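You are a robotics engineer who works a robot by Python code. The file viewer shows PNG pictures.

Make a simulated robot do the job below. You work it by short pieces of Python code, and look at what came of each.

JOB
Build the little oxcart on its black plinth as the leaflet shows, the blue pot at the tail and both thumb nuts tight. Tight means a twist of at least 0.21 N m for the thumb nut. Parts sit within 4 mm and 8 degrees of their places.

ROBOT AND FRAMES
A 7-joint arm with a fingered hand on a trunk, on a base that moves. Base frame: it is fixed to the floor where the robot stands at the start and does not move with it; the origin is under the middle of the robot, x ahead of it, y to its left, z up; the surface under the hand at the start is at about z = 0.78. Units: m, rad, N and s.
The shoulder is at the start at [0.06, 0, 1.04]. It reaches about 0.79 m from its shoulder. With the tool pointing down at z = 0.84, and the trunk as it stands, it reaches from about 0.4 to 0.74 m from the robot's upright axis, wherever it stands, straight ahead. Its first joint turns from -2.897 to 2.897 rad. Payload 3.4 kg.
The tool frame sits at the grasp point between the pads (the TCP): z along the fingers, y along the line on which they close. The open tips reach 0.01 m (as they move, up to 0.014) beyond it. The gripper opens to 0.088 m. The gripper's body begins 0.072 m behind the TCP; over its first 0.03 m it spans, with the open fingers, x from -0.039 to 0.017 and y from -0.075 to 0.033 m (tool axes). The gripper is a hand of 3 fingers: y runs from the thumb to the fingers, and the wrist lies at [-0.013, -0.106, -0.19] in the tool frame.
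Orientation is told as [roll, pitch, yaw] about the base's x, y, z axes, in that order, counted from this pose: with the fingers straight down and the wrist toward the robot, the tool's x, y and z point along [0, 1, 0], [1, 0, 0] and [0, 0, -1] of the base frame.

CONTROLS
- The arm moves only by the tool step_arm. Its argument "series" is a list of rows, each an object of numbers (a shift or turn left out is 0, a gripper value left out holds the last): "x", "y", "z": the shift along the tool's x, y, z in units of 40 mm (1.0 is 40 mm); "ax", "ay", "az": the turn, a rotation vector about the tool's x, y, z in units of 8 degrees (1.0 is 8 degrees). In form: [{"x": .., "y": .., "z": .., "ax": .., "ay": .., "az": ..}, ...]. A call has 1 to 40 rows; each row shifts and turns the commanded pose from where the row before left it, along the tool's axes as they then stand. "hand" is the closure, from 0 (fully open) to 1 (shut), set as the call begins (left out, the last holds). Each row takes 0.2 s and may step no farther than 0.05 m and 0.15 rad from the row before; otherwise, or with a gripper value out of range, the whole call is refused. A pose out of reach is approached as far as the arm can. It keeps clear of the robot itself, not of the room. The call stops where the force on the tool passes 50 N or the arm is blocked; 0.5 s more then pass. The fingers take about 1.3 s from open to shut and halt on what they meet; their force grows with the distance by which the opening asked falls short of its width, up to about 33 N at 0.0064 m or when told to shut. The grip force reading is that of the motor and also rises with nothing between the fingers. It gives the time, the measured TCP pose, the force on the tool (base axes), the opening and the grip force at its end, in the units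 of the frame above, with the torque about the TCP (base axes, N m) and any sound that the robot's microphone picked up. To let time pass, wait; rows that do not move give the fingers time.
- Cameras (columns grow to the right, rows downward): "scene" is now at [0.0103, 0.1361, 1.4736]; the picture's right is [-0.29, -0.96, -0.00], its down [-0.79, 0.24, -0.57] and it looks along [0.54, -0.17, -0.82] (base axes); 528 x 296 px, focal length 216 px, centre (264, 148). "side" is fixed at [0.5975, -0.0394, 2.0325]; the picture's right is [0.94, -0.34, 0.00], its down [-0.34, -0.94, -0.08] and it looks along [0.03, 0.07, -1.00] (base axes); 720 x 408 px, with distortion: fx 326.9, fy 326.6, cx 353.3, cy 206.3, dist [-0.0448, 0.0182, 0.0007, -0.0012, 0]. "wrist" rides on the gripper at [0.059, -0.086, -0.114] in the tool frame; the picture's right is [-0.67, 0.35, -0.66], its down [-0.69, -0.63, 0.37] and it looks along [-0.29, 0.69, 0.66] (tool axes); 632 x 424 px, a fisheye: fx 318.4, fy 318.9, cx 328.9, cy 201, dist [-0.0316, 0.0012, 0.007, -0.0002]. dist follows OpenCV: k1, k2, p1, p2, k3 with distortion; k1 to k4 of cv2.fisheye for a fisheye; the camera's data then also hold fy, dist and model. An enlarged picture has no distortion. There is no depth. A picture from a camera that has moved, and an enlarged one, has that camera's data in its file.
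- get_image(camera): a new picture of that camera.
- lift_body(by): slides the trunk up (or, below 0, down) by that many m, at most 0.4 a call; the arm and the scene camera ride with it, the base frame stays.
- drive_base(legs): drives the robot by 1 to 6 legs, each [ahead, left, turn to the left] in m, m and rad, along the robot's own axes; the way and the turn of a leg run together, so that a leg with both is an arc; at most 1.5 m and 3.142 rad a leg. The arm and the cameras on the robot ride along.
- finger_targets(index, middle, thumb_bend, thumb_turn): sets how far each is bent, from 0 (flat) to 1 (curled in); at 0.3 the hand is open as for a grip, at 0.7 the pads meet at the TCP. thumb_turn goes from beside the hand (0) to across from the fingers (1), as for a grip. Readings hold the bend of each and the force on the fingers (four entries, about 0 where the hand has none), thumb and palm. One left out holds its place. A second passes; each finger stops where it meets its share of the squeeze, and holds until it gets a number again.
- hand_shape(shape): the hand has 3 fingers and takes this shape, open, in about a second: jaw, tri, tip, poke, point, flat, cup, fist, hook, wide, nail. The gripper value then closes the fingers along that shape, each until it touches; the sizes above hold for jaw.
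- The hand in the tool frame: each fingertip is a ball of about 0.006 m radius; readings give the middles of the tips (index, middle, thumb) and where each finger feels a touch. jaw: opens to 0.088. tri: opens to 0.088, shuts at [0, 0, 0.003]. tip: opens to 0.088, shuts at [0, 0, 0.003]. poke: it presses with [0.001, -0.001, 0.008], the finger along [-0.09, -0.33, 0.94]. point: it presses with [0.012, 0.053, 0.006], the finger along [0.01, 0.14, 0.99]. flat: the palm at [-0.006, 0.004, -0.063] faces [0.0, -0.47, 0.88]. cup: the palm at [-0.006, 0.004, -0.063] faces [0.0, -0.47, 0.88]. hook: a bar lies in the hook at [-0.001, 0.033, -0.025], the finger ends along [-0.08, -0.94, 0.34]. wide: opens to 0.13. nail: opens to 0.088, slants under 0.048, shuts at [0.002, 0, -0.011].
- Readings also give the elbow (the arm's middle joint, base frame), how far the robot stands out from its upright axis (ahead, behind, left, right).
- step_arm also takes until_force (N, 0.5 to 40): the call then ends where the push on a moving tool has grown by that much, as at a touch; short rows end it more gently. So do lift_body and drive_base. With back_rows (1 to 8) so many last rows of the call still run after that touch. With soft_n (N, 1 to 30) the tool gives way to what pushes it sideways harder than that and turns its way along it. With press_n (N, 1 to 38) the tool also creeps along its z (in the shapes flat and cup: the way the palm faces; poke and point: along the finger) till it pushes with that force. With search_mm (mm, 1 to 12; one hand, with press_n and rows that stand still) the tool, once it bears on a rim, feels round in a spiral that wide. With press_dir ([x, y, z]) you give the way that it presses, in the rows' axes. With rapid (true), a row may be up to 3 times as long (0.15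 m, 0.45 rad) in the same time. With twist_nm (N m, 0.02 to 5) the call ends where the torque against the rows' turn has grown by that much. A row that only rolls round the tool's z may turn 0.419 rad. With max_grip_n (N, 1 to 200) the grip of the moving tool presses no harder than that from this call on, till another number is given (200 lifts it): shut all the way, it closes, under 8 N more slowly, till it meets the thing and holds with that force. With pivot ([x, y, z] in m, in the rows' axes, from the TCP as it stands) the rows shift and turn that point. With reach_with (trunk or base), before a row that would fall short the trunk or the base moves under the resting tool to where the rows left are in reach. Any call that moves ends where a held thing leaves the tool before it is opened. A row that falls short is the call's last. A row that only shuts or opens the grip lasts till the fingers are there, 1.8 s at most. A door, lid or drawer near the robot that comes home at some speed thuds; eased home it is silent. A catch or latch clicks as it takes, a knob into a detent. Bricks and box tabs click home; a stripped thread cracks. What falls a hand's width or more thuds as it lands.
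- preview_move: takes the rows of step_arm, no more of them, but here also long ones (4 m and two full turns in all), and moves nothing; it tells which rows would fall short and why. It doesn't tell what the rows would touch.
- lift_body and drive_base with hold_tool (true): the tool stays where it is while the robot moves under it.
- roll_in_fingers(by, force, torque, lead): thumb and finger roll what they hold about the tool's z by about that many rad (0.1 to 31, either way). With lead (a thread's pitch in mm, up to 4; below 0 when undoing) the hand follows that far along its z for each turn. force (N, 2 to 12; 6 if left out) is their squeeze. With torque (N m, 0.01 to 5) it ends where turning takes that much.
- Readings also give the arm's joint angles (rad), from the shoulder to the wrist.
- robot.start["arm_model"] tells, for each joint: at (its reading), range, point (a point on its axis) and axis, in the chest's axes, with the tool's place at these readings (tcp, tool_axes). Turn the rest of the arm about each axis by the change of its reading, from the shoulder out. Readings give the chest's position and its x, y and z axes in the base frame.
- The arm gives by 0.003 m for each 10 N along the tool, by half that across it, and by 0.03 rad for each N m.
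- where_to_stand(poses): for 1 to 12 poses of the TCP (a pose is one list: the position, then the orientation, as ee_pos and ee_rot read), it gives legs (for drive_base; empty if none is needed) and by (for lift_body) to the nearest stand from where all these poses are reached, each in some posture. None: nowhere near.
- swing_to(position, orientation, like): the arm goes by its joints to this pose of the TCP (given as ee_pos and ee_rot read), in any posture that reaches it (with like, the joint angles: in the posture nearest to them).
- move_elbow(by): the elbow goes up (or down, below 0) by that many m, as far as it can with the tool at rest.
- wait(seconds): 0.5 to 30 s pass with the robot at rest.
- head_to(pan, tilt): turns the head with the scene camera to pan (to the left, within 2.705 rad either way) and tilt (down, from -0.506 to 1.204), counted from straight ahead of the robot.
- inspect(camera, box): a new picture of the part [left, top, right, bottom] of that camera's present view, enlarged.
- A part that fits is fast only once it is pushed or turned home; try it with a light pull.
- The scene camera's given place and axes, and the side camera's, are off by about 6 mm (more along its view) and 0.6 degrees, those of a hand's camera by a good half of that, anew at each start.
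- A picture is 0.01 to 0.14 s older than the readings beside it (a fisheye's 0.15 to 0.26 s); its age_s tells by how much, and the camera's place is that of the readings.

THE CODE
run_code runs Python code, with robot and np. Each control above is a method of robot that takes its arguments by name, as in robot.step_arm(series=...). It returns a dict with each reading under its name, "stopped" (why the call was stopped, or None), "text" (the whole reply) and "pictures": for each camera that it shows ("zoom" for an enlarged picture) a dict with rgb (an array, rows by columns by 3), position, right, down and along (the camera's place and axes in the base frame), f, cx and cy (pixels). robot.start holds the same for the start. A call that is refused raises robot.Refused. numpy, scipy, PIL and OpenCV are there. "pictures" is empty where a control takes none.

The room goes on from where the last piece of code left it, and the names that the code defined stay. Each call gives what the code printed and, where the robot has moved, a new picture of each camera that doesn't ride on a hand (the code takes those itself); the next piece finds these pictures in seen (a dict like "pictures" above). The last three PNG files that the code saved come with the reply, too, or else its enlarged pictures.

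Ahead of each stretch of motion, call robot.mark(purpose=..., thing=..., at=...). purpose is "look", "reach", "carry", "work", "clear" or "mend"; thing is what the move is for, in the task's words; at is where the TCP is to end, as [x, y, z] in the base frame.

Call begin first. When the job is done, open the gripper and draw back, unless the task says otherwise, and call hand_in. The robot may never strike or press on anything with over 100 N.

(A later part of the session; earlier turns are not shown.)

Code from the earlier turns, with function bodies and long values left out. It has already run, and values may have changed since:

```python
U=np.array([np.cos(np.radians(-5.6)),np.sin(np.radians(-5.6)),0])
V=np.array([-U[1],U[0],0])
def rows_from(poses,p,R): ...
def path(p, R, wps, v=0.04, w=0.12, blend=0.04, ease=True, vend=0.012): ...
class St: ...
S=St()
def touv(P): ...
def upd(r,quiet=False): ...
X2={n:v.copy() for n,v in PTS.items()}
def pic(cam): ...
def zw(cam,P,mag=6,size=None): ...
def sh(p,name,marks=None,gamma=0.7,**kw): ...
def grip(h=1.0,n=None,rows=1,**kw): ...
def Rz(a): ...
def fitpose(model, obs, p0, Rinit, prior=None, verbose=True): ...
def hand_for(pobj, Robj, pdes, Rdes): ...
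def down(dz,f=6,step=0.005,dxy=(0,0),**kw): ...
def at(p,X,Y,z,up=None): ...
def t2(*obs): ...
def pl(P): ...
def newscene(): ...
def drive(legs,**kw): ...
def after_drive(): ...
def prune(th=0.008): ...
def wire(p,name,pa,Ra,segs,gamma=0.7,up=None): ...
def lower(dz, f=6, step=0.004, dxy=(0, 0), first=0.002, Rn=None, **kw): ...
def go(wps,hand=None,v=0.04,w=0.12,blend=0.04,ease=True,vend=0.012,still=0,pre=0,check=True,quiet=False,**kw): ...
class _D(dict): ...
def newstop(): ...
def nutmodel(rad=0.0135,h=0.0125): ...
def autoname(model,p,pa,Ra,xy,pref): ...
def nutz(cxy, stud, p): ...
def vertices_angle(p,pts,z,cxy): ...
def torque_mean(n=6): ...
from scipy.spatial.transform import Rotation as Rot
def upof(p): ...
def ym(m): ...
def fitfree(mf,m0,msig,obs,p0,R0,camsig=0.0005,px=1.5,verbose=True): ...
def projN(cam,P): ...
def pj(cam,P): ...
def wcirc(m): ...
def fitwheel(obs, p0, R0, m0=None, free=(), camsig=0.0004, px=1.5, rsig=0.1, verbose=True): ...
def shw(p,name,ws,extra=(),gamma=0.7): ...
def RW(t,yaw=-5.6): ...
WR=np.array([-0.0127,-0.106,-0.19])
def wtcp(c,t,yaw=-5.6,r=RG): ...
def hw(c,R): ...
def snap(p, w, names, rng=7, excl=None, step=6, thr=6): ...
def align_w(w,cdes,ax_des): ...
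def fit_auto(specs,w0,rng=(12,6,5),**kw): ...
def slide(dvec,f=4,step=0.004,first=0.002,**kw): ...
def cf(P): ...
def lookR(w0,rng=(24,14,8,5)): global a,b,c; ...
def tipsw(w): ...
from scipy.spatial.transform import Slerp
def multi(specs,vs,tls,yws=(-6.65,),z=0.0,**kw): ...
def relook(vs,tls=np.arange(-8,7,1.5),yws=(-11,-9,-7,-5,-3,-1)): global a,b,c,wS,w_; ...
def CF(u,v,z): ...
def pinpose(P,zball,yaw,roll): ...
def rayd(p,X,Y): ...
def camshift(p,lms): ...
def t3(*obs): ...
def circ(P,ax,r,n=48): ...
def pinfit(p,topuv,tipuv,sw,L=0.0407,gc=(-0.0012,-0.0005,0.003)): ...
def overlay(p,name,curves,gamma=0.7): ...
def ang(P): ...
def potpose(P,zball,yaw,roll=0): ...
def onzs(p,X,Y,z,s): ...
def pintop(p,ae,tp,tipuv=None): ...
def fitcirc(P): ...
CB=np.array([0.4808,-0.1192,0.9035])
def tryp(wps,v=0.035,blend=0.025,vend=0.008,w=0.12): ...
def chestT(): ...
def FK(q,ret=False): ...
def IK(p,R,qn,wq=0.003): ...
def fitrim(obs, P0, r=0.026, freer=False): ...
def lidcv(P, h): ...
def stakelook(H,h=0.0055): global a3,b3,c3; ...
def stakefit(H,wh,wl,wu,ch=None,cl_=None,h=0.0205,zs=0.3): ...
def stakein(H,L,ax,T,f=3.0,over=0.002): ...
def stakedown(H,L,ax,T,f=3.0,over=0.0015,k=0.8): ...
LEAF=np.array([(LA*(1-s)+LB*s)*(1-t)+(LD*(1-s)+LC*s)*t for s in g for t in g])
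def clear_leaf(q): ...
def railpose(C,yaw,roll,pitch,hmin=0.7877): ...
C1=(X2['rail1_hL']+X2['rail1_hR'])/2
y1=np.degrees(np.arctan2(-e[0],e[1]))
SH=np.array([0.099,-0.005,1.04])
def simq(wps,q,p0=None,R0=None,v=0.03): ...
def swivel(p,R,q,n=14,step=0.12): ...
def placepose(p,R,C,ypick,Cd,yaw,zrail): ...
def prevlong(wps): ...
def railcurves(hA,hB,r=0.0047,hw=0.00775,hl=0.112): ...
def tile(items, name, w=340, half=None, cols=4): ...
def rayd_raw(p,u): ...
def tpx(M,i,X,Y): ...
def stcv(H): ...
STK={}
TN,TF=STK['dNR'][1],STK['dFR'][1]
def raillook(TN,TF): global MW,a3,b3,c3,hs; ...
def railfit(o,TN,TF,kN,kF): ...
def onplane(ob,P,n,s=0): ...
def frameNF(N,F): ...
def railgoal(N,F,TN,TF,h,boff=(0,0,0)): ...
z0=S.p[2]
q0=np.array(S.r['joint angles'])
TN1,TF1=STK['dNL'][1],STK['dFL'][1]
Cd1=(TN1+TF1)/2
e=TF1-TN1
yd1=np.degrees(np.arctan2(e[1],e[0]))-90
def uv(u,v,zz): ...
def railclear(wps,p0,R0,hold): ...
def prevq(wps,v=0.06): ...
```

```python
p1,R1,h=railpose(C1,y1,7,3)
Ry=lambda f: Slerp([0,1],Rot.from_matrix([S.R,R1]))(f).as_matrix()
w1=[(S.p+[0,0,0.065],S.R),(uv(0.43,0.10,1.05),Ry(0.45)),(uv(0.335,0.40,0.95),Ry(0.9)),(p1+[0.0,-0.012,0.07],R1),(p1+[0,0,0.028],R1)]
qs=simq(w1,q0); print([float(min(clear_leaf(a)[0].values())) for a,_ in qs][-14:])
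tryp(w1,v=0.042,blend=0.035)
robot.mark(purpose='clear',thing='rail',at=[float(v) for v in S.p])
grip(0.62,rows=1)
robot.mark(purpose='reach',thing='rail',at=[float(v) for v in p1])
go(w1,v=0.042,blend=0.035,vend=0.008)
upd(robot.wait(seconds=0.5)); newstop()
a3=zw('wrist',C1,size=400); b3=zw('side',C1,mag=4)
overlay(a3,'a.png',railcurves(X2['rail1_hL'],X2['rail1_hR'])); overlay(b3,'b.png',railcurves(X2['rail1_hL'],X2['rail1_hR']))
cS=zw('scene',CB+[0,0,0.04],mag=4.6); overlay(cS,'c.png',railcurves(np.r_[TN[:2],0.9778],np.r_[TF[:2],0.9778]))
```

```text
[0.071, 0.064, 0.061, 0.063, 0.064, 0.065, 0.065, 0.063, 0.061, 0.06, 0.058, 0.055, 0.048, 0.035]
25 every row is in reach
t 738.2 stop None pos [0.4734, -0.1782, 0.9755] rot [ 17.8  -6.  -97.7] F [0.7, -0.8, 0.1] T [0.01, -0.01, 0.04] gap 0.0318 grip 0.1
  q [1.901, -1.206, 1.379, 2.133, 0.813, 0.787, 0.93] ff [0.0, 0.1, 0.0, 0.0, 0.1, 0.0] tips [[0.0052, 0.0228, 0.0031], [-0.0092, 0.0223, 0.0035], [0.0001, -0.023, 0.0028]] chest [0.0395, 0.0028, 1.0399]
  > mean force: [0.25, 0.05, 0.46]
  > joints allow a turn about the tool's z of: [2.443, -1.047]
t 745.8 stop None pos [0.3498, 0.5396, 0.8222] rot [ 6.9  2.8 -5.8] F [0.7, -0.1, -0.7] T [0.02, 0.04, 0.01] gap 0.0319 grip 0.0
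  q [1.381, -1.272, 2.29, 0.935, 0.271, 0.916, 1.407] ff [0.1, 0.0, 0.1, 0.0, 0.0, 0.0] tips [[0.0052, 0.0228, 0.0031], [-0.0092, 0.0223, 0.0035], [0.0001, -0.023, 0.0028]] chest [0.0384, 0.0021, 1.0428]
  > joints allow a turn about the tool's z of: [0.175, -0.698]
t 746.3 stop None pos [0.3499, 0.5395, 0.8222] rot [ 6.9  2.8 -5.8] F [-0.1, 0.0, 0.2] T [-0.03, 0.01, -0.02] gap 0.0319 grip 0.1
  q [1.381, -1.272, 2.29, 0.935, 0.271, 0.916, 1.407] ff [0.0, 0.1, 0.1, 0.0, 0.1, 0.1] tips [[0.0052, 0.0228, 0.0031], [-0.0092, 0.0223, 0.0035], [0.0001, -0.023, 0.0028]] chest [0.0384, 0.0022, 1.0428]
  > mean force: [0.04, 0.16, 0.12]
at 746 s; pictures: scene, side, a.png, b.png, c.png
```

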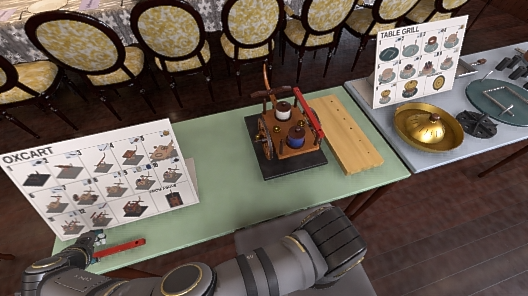

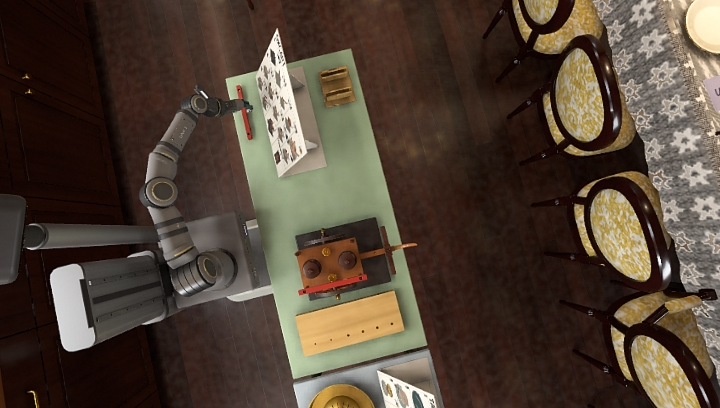

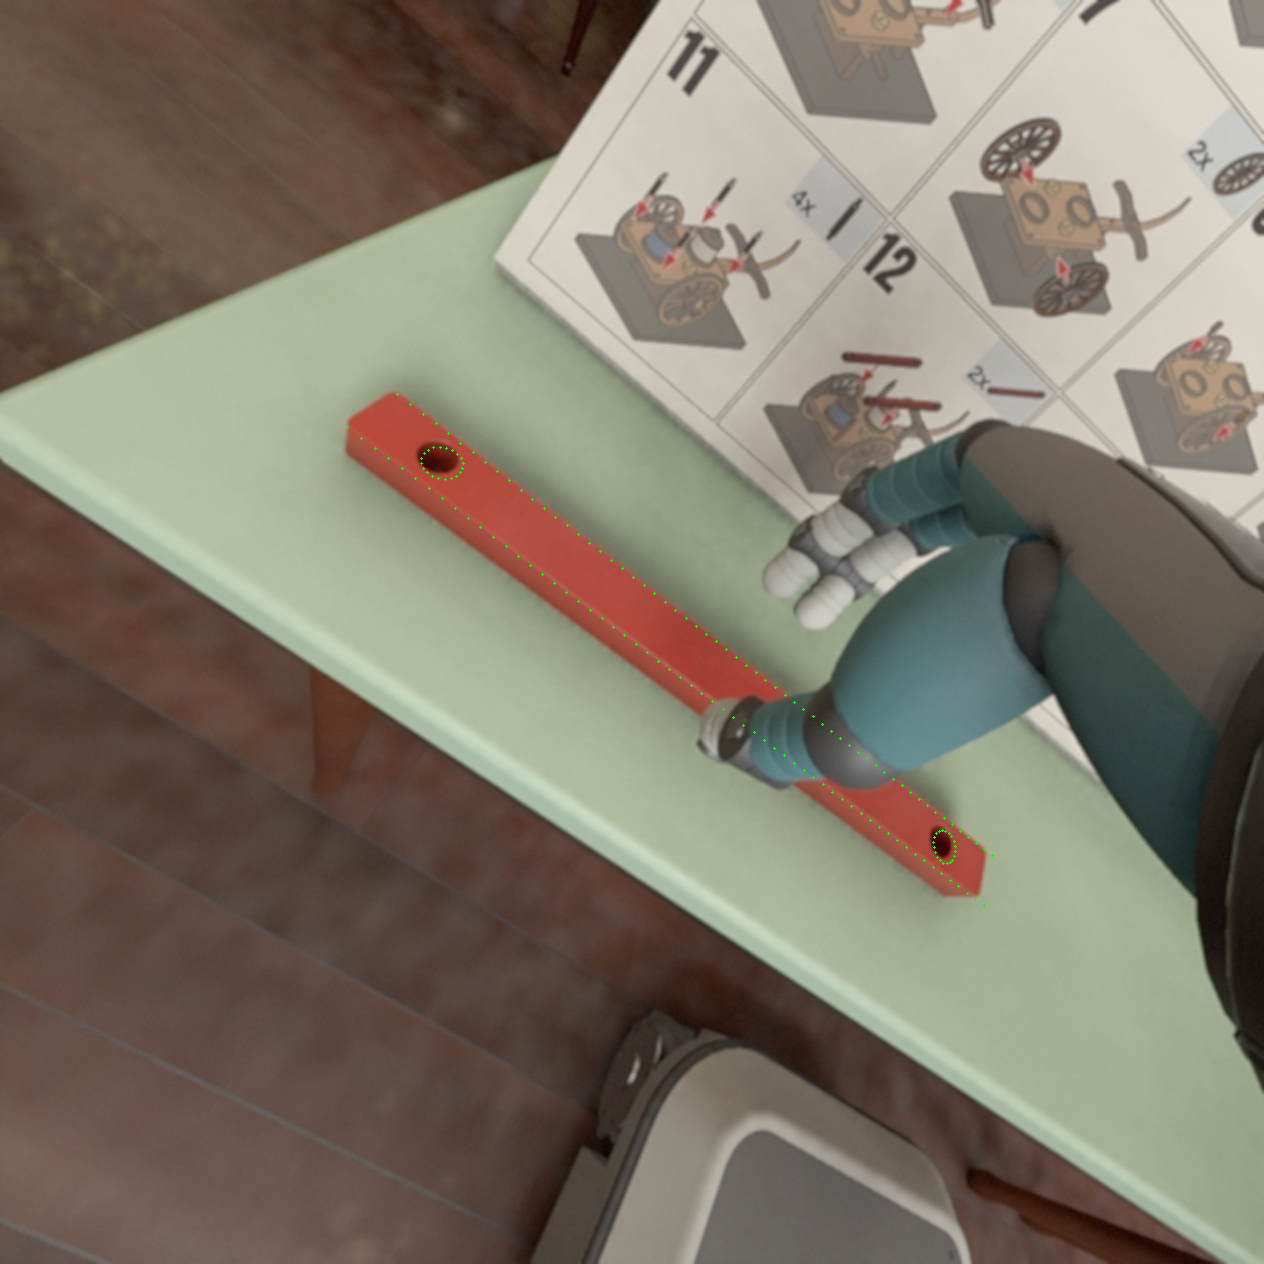

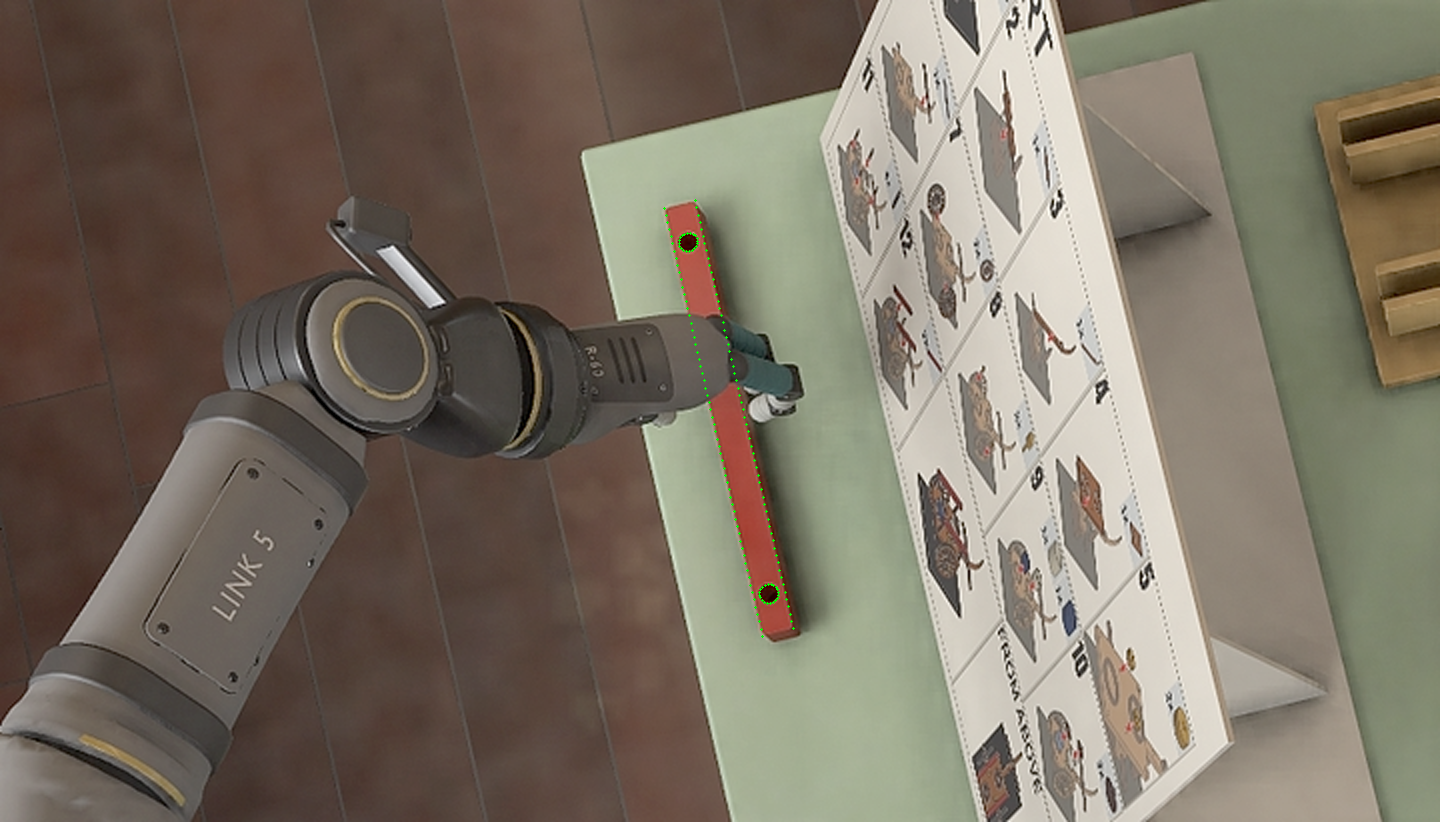

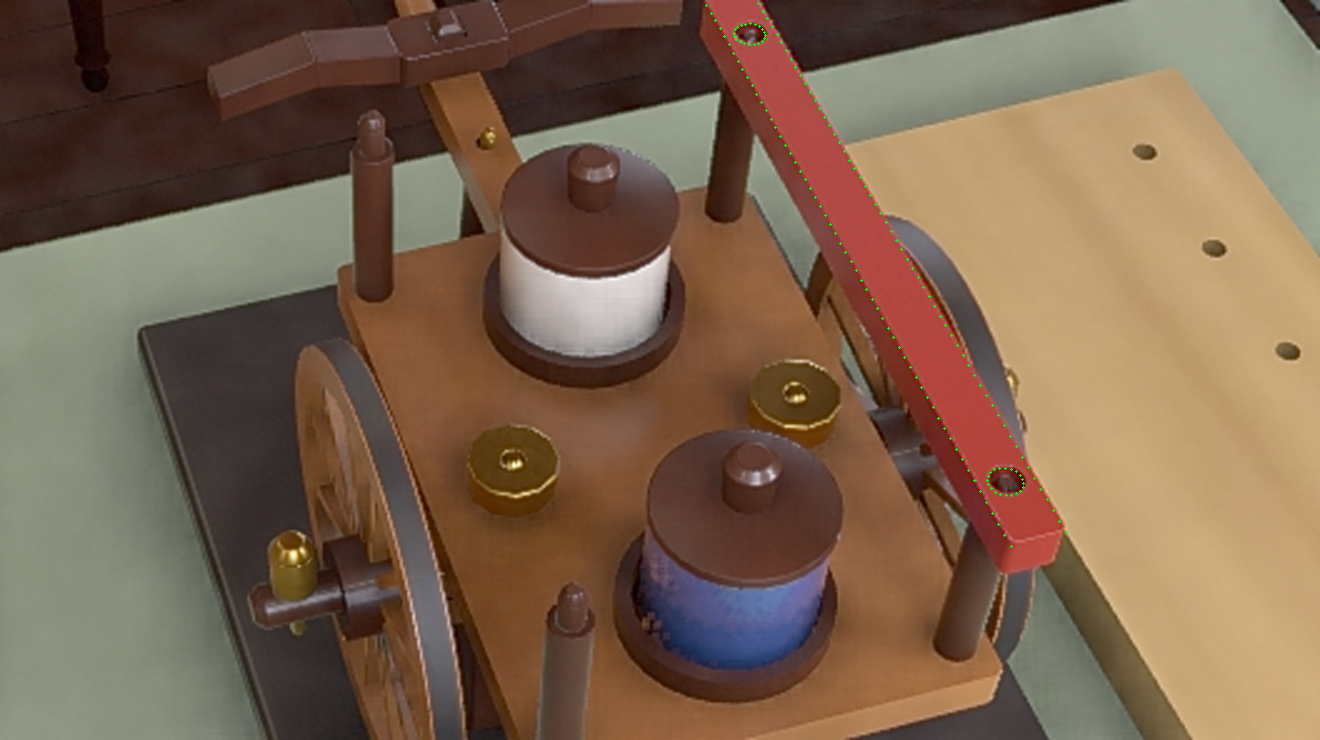

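```python
wA=at(a3,438,457,0.794,up=upof(a3)); wB=at(a3,941,842,0.794,up=upof(a3)); dC=(wA+wB)/2-C1; print(np.round(dC*1e3,1))
pd=p1+[dC[0]*0.6,dC[1]*0.6,0]
go([(pd+[0,0,0.004],None)],v=0.014,vend=0.006)
lower(0.0045,f=2.5,step=0.0015,first=0.0015)
print(np.round(np.array(S.r['ee_pos'])+np.array(S.r['fingertips'])@S.R.T,4))
grip(1.0,n=11,rows=4)
print(np.round(np.array(S.r['ee_pos'])+np.array(S.r['fingertips'])@S.R.T,4))
upd(robot.wait(seconds=0.5)); newstop()
a3=zw('wrist',C1,size=340); b3=zw('side',C1,mag=5)
overlay(a3,'a.png',railcurves(X2['rail1_hL'],X2['rail1_hR'])); overlay(b3,'b.png',railcurves(X2['rail1_hL'],X2['rail1_hR']))
```

```text
[ 0.8  1.5 -0.2]
t 747.2 stop None pos [0.3484, 0.5424, 0.7965] rot [ 6.9  2.8 -5.8] F [0.7, 0.4, 0.0] T [0.0, -0.01, 0.0] gap 0.0319 grip 0.1
  q [1.396, -1.335, 2.295, 0.897, 0.284, 0.897, 1.429] ff [0.0, 0.0, 0.0, 0.0, 0.0, 0.0] tips [[0.0052, 0.0228, 0.0031], [-0.0092, 0.0223, 0.0035], [0.0001, -0.023, 0.0028]] chest [0.0385, 0.0022, 1.0428]
  > joints allow a turn about the tool's z of: [0.175, -0.698]
t 748.3 stop None pos [0.3497, 0.5437, 0.792] rot [ 6.9  2.8 -5.8] F [0.8, -0.4, 0.1] T [0.03, 0.0, -0.02] gap 0.0319 grip 0.1
  q [1.401, -1.349, 2.295, 0.887, 0.288, 0.894, 1.435] ff [0.0, 0.5, 0.0, 0.0, 0.1, 0.0] tips [[0.0052, 0.0228, 0.0031], [-0.0092, 0.0223, 0.0035], [0.0001, -0.023, 0.0028]] chest [0.0384, 0.0021, 1.0428]
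  > touch: [-, [-0.0124, 0.0217, 0.0089], -]
  > joints allow a turn about the tool's z of: [0.175, -0.698]
[[0.3728 0.5469 0.7884]
 [0.3707 0.5328 0.7862]
 [0.3267 0.5465 0.7904]]
t 749.9 stop None pos [0.3497, 0.5438, 0.7917] rot [ 6.9  2.8 -5.8] F [-0.2, -0.6, 0.1] T [0.01, 0.01, 0.0] gap 0.0118 grip 10.9
  q [1.401, -1.349, 2.295, 0.885, 0.288, 0.895, 1.435] ff [6.7, 3.1, 0.1, 0.0, 10.0, 0.0] tips [[0.0045, 0.0123, 0.003], [-0.0092, 0.0118, 0.0032], [0.0007, -0.0118, 0.002]] chest [0.0384, 0.0022, 1.0428]
  > mean force: [0.02, 0.0, 0.31]
  > touch: [[0.0057, 0.0078, 0.0034], [-0.009, 0.0076, 0.0039], [0.0006, -0.0084, 0.0017]]
  > joints allow a turn about the tool's z of: [0.175, -0.698]
[[0.3623 0.5474 0.7886]
 [0.3603 0.5339 0.7868]
 [0.338  0.5459 0.7904]]
t 750.4 stop None pos [0.3497, 0.5438, 0.7918] rot [ 6.9  2.8 -5.8] F [-0.6, 0.5, -0.3] T [0.01, -0.01, 0.02] gap 0.0112 grip 10.7
  q [1.401, -1.349, 2.295, 0.885, 0.288, 0.895, 1.435] ff [7.0, 3.2, 0.0, 0.0, 10.0, 0.0] tips [[0.0045, 0.0123, 0.003], [-0.0092, 0.0118, 0.0032], [0.0007, -0.0118, 0.002]] chest [0.0384, 0.0022, 1.0428]
  > mean force: [-0.23, -0.03, -0.27]
  > touch: [[0.0053, 0.0077, 0.0027], [-0.0089, 0.0079, 0.0027], [-0.0002, -0.0082, 0.0023]]
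at 750 s; pictures: scene, side, a.png, b.png
```

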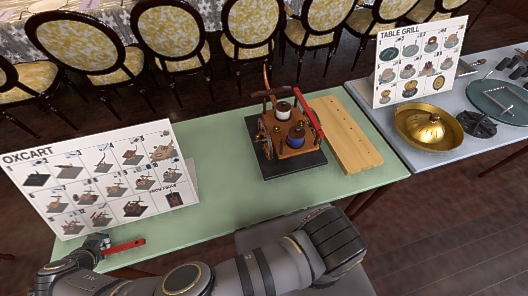

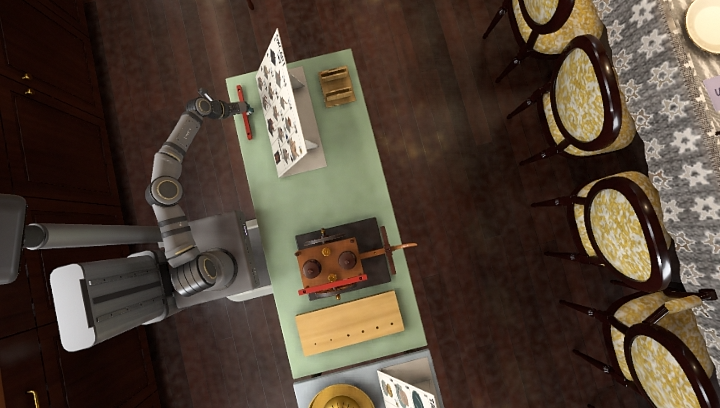

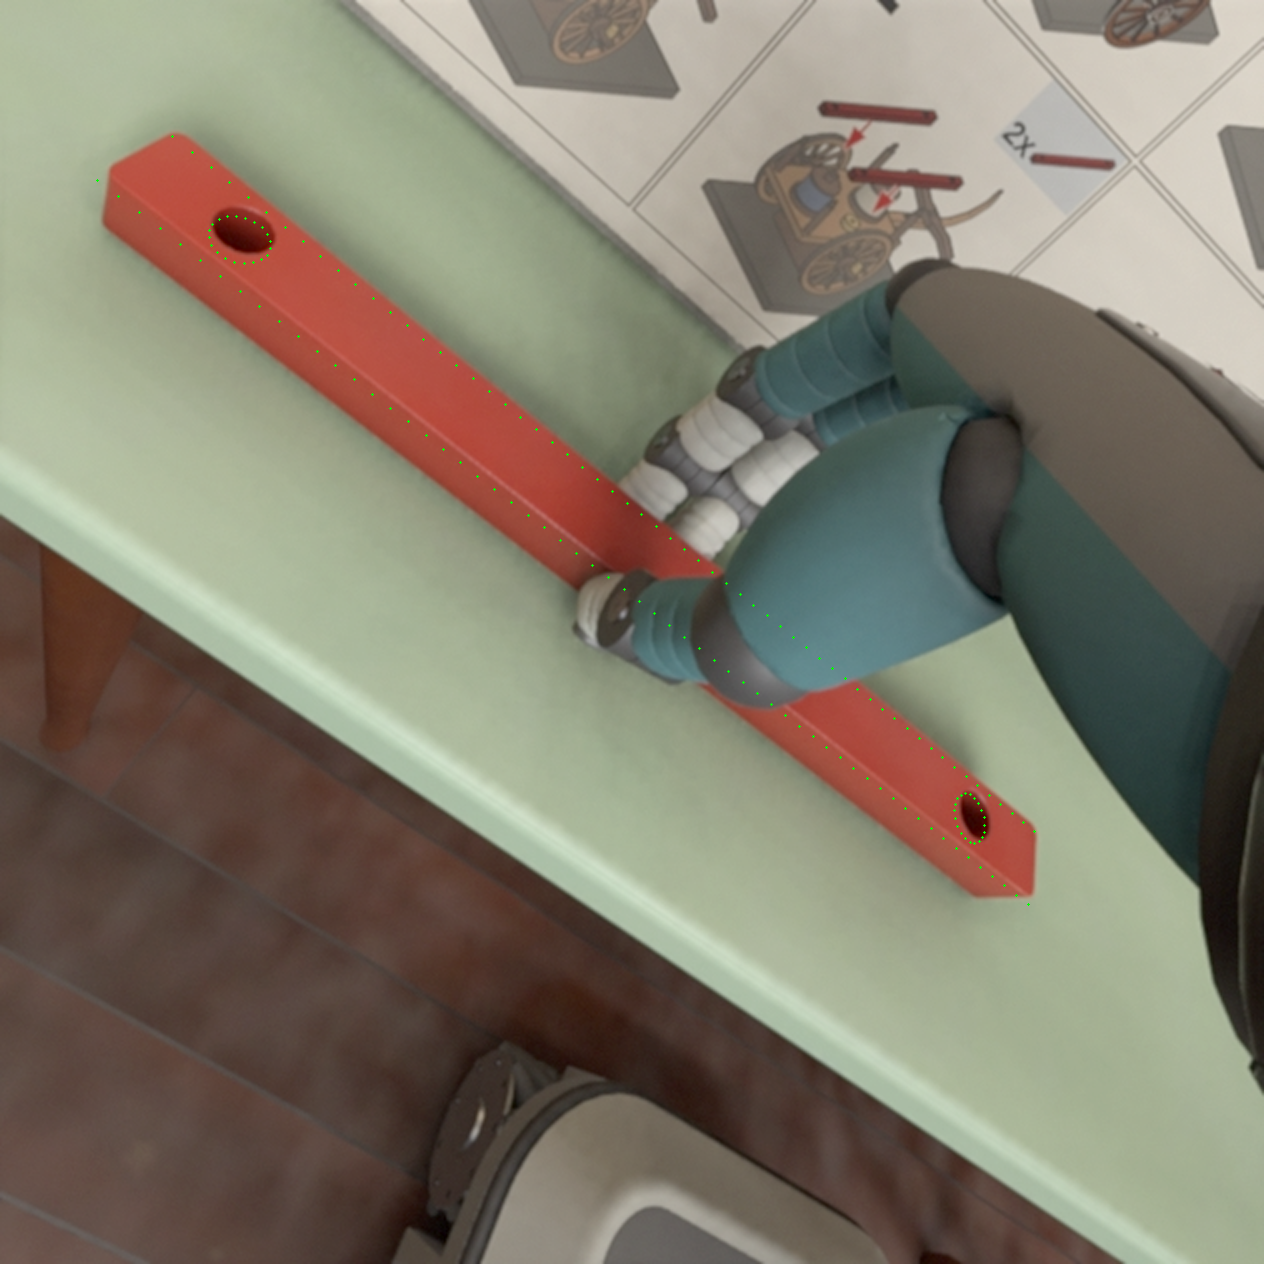

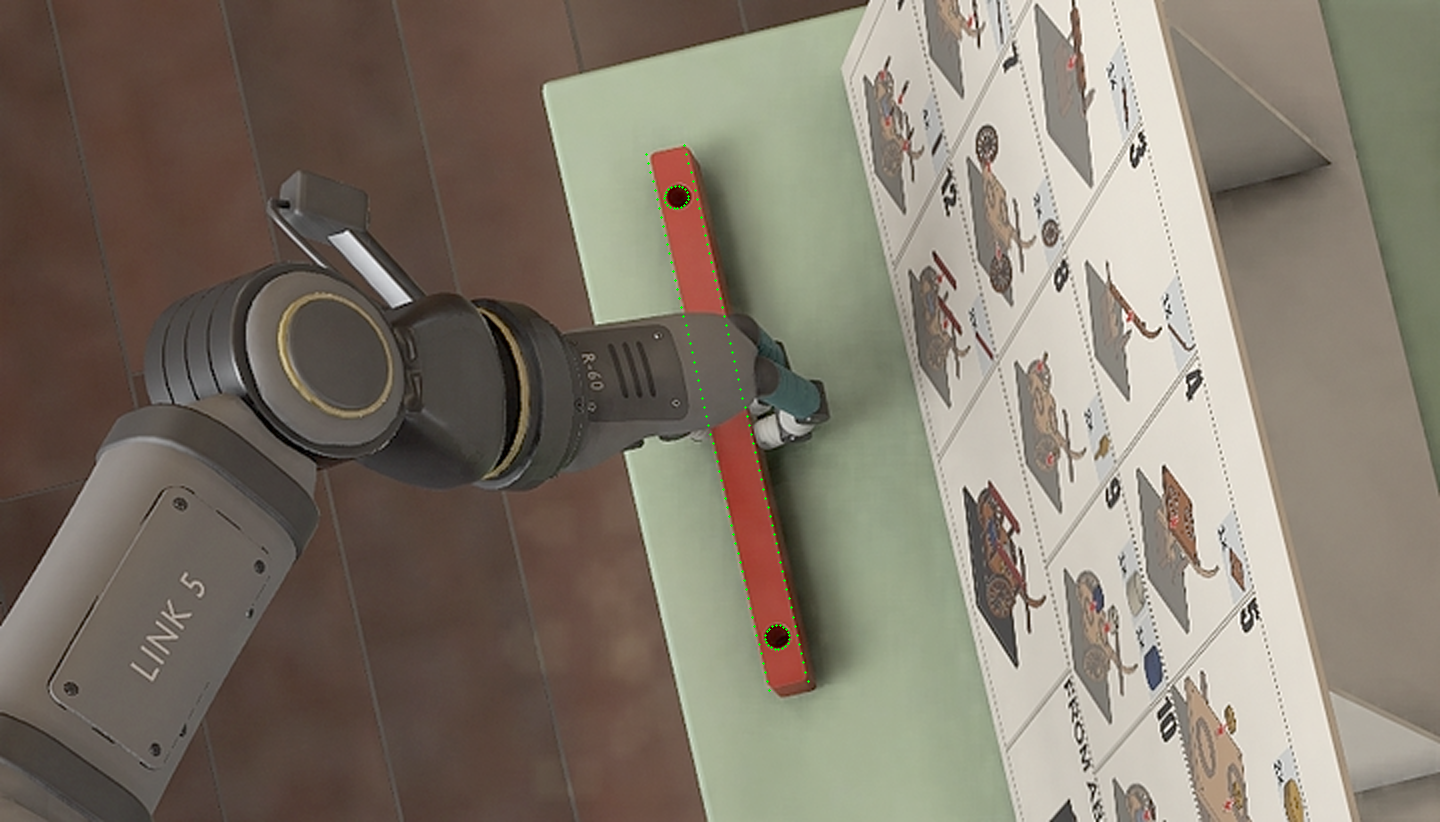

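```python
hA=at(a3,243,230,0.794,up=upof(a3)); hB=at(a3,974,817,0.794,up=upof(a3)); print(hA,hB,np.linalg.norm(hA-hB))
Cg=(hA+hB)/2; e=hA-hB; yg=np.degrees(np.arctan2(-e[0],e[1])); print(Cg,yg)
pg=S.p.copy(); Rg=S.R.copy(); HOLD=[Rg.T@(h-pg) for h in (hA,hB)]
pp,Rp=placepose(pg,Rg,Cg,yg,Cd1,yd1,0.9635); dy=yd1-yg; q0=np.array(S.r['joint angles'])
OPT={}
for nm,(a,b) in dict(A=((0.335,0.48,0.97,0.10),(0.37,0.22,1.06,0.55)),B=((0.325,0.47,0.96,0.12),(0.36,0.22,1.06,0.6)),C=((0.345,0.50,1.0,0.10),(0.38,0.22,1.08,0.55)),D=((0.33,0.50,1.0,0.15),(0.37,0.24,1.07,0.65))).items():
    w2=[(pg+[0,-0.002,0.05],Rg),(uv(*a[:3]),Rz(dy*a[3])@Rg),(uv(*b[:3]),Rz(dy*b[3])@Rg),(pp+[0,0.005,0.065],Rp),(pp+[0,0,0.034],Rp)]
    OPT[nm]=w2; qs=simq(w2,q0); print(nm,railclear(w2,pg,Rg,HOLD),min(min(clear_leaf(a)[0].values()) for a,_ in qs),np.round(qs[-1][0],2)); tryp(w2,v=0.035,blend=0.035)
```

```text
[0.3599 0.6338 0.794 ] [0.3402 0.4484 0.794 ] 0.18644979883753687
[0.35   0.5411 0.794 ] -6.075321851171494
A 0.039 0.036 [ 1.75 -0.56  1.67  1.84 -0.04  1.11  1.62]
25 every row is in reach
B 0.045 0.035 [ 1.75 -0.56  1.68  1.84 -0.04  1.11  1.63]
25 every row is in reach
C 0.042 0.035 [ 1.75 -0.55  1.68  1.84 -0.05  1.11  1.63]
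26 every row is in reach
D 0.035 0.036 [ 1.75 -0.55  1.68  1.84 -0.05  1.11  1.63]
26 every row is in reach
at 750 s; pictures: scene, side
```

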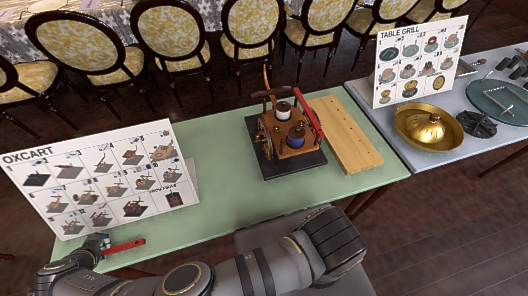

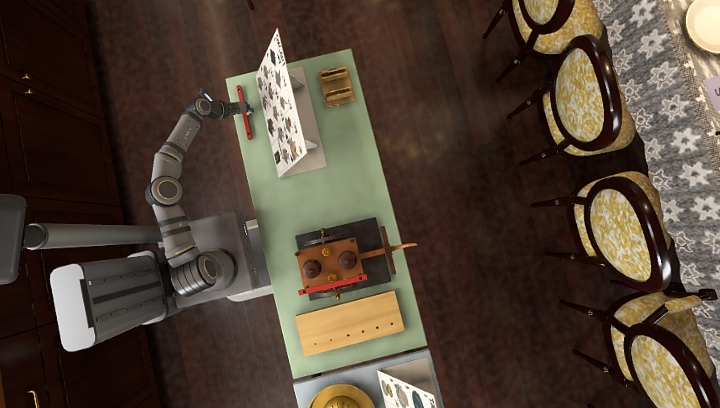

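```python
robot.mark(purpose='carry',thing='rail',at=[float(v) for v in pp])
go(OPT['B'],v=0.035,blend=0.035,vend=0.007)
upd(robot.wait(seconds=0.5)); newstop(); raillook(TN1,TF1); print(hs)
```

```text
t 757.1 stop None pos [0.4918, -0.058, 1.0112] rot [  7.    3.2 -96.4] F [0.3, 0.0, -0.1] T [-0.03, 0.0, 0.02] gap 0.011 grip 10.7
  q [0.925, 0.457, 1.375, 1.833, -1.014, 1.536, 2.318] ff [6.7, 3.0, 0.0, 0.0, 9.9, 0.1] tips [[0.0056, 0.0109, 0.0033], [-0.0092, 0.0118, 0.0032], [0.0007, -0.0118, 0.002]] chest [0.0386, 0.0013, 1.0421]
  > touch: [[0.0052, 0.0076, 0.0037], [-0.0092, 0.0076, 0.0026], [0.0009, -0.0079, 0.0032]]
  > joints allow a turn about the tool's z of: [1.222, -5.061]
t 757.6 stop None pos [0.4918, -0.0579, 1.011] rot [  7.    3.2 -96.4] F [-0.3, 0.6, -0.1] T [-0.01, 0.0, 0.03] gap 0.011 grip 10.7
  q [0.925, 0.457, 1.375, 1.833, -1.014, 1.536, 2.318] ff [6.8, 3.1, 0.0, 0.0, 9.9, 0.0] tips [[0.0056, 0.0109, 0.0033], [-0.0092, 0.0118, 0.0032], [0.0007, -0.0118, 0.002]] chest [0.0386, 0.0013, 1.0421]
  > mean force: [0.01, 0.32, -0.3]
  > touch: [[0.0056, 0.0074, 0.0023], [-0.0084, 0.0078, 0.0031], [-0.0005, -0.0082, 0.0023]]
[array([ 0.3953, -0.0488,  1.0115]), array([ 0.5805, -0.0703,  1.0115])]
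at 758 s; pictures: scene, side, a.png, b.png
```

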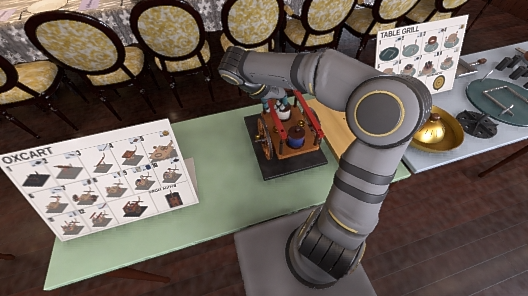

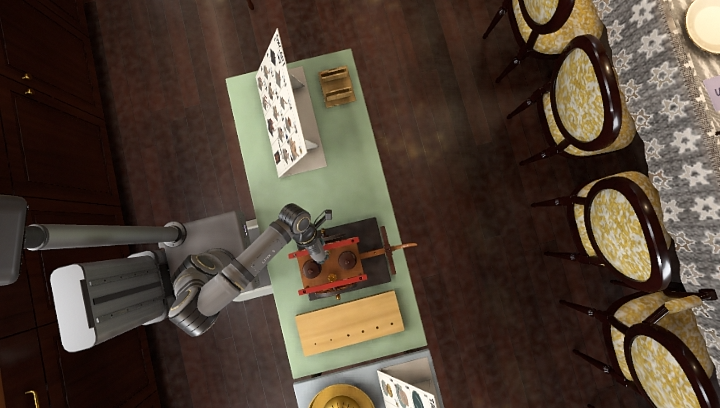

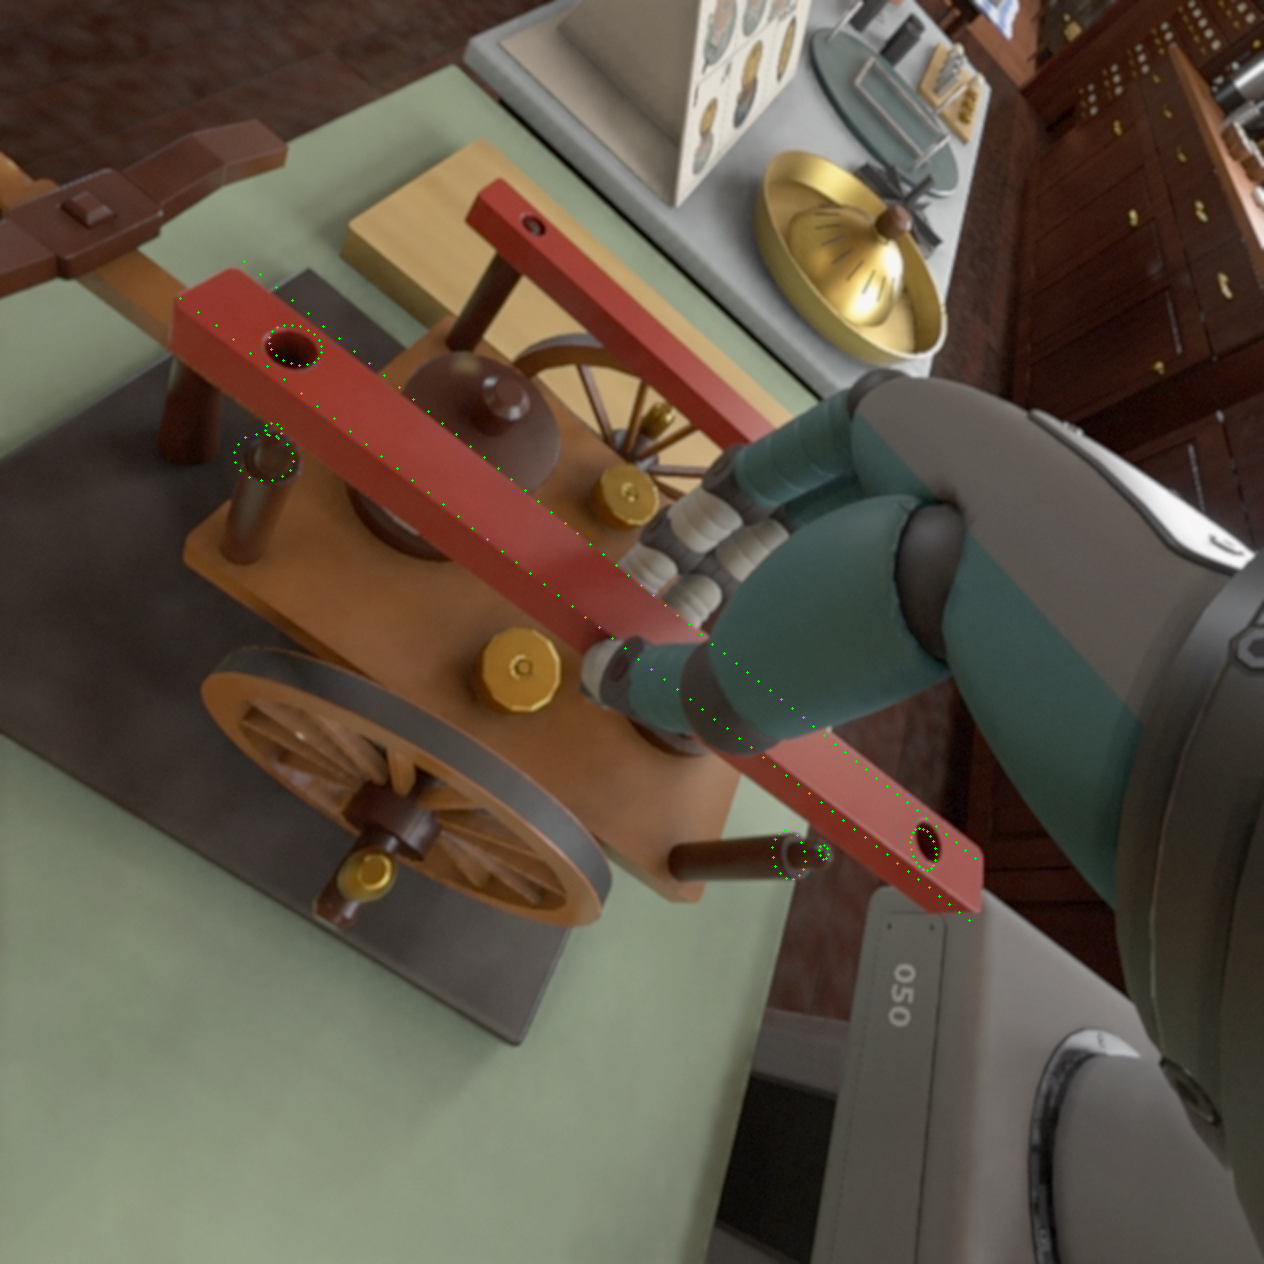

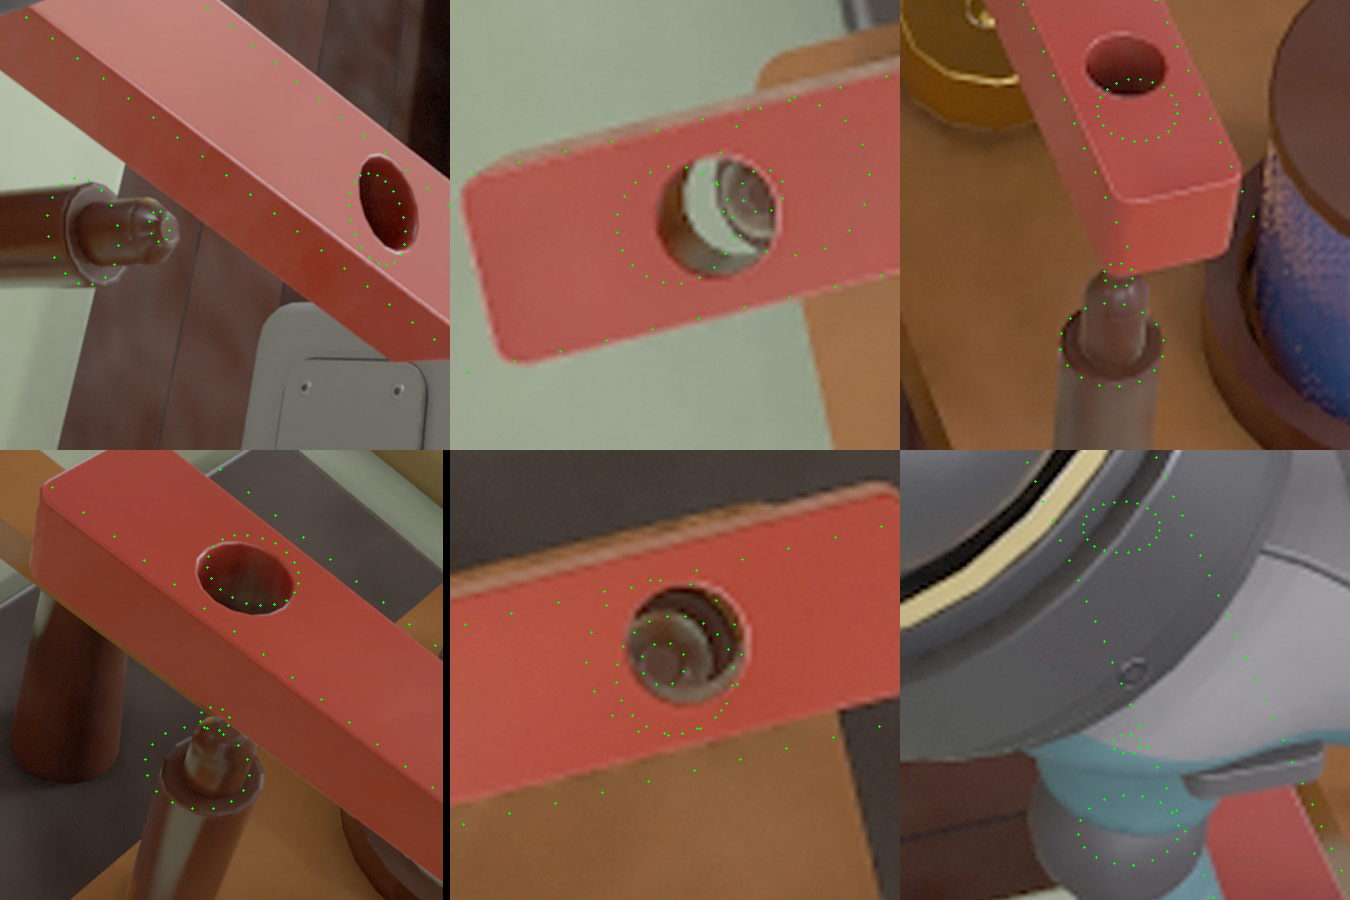

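```python
N,F=railfit(dict(N=[(389,202),(718,215),(1126,63)],F=[(245,578),(687,642)],tN=(167,231),sN=(97,234),tF=(214,728),sF=(211,777)),TN1,TF1,'dNL','dFL')
print(np.round((onzs(*tpx(MW,1,745,196),N[2]-0.014,0)-N)*1e3,1),np.round((onzs(*tpx(MW,4,685,645),F[2]-0.014,0)-F)*1e3,1))
print(np.round((onzs(*tpx(MW,4,663,664),TF1[2],0)-TF1)*1e3,1))
HOLD=[S.R.T@(h-S.p) for h in (N,F)]
pn,Rn=railgoal(N,F,TN1,TF1,0.0175,np.array([0,-0.0002,0])); print(pn-S.p,np.degrees(Rot.from_matrix(Rn@S.R.T).as_rotvec()))
```

```text
shifts [ 1.3 -0.  -0.6] [ 1.2 -0.5  0.5]
N [ 3.2 -0.2 37.2] [0.09 0.12 0.08] F [ 2.6  1.9 35.6] [0.44 0.44] len 0.1833
[ -0.3   0.6 -14. ] [ -0.   -0.4 -14. ]
[-0.  0.  0.]
[-0.0028 -0.0006 -0.0186] [-0.0643 -0.5844 -0.6409]
at 758 s; pictures: none, as the robot has not moved
```

```python
go([(pn+[0.0003,0,0],Rn)],v=0.008,vend=0.004)
upd(robot.wait(seconds=0.5)); newstop(); raillook(TN1,TF1)
```

```text
t 758.8 stop None pos [0.4878, -0.0595, 0.9932] rot [  7.4   3.  -96.8] F [-0.4, -0.1, -0.1] T [-0.01, -0.04, -0.01] gap 0.011 grip 11.3
  q [0.927, 0.476, 1.368, 1.887, -1.042, 1.503, 2.377] ff [6.7, 3.1, 0.1, 0.0, 9.9, 0.0] tips [[0.0056, 0.0109, 0.0033], [-0.0092, 0.0118, 0.0032], [0.0007, -0.0118, 0.002]] chest [0.0396, 0.0007, 1.0405]
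  > touch: [[0.0048, 0.0081, 0.003], [-0.0088, 0.0082, 0.0025], [-0.0001, -0.0082, 0.003]]
  > joints allow a turn about the tool's z of: [1.222, -5.061]
t 759.3 stop None pos [0.488, -0.0597, 0.9929] rot [  7.4   3.  -96.8] F [0.1, -0.6, -0.5] T [0.02, 0.02, 0.01] gap 0.011 grip 11.1
  q [0.925, 0.478, 1.367, 1.887, -1.044, 1.504, 2.377] ff [6.8, 3.2, 0.0, 0.1, 10.0, 0.0] tips [[0.0056, 0.0109, 0.0033], [-0.0092, 0.0118, 0.0032], [0.0007, -0.0118, 0.002]] chest [0.0396, 0.0008, 1.0406]
  > mean force: [0.43, -0.07, -0.47]
  > touch: [[0.0053, 0.008, 0.0035], [-0.0092, 0.0079, 0.0026], [0.0, -0.0076, 0.0021]]
at 759 s; pictures: scene, side, a.png, b.png
```

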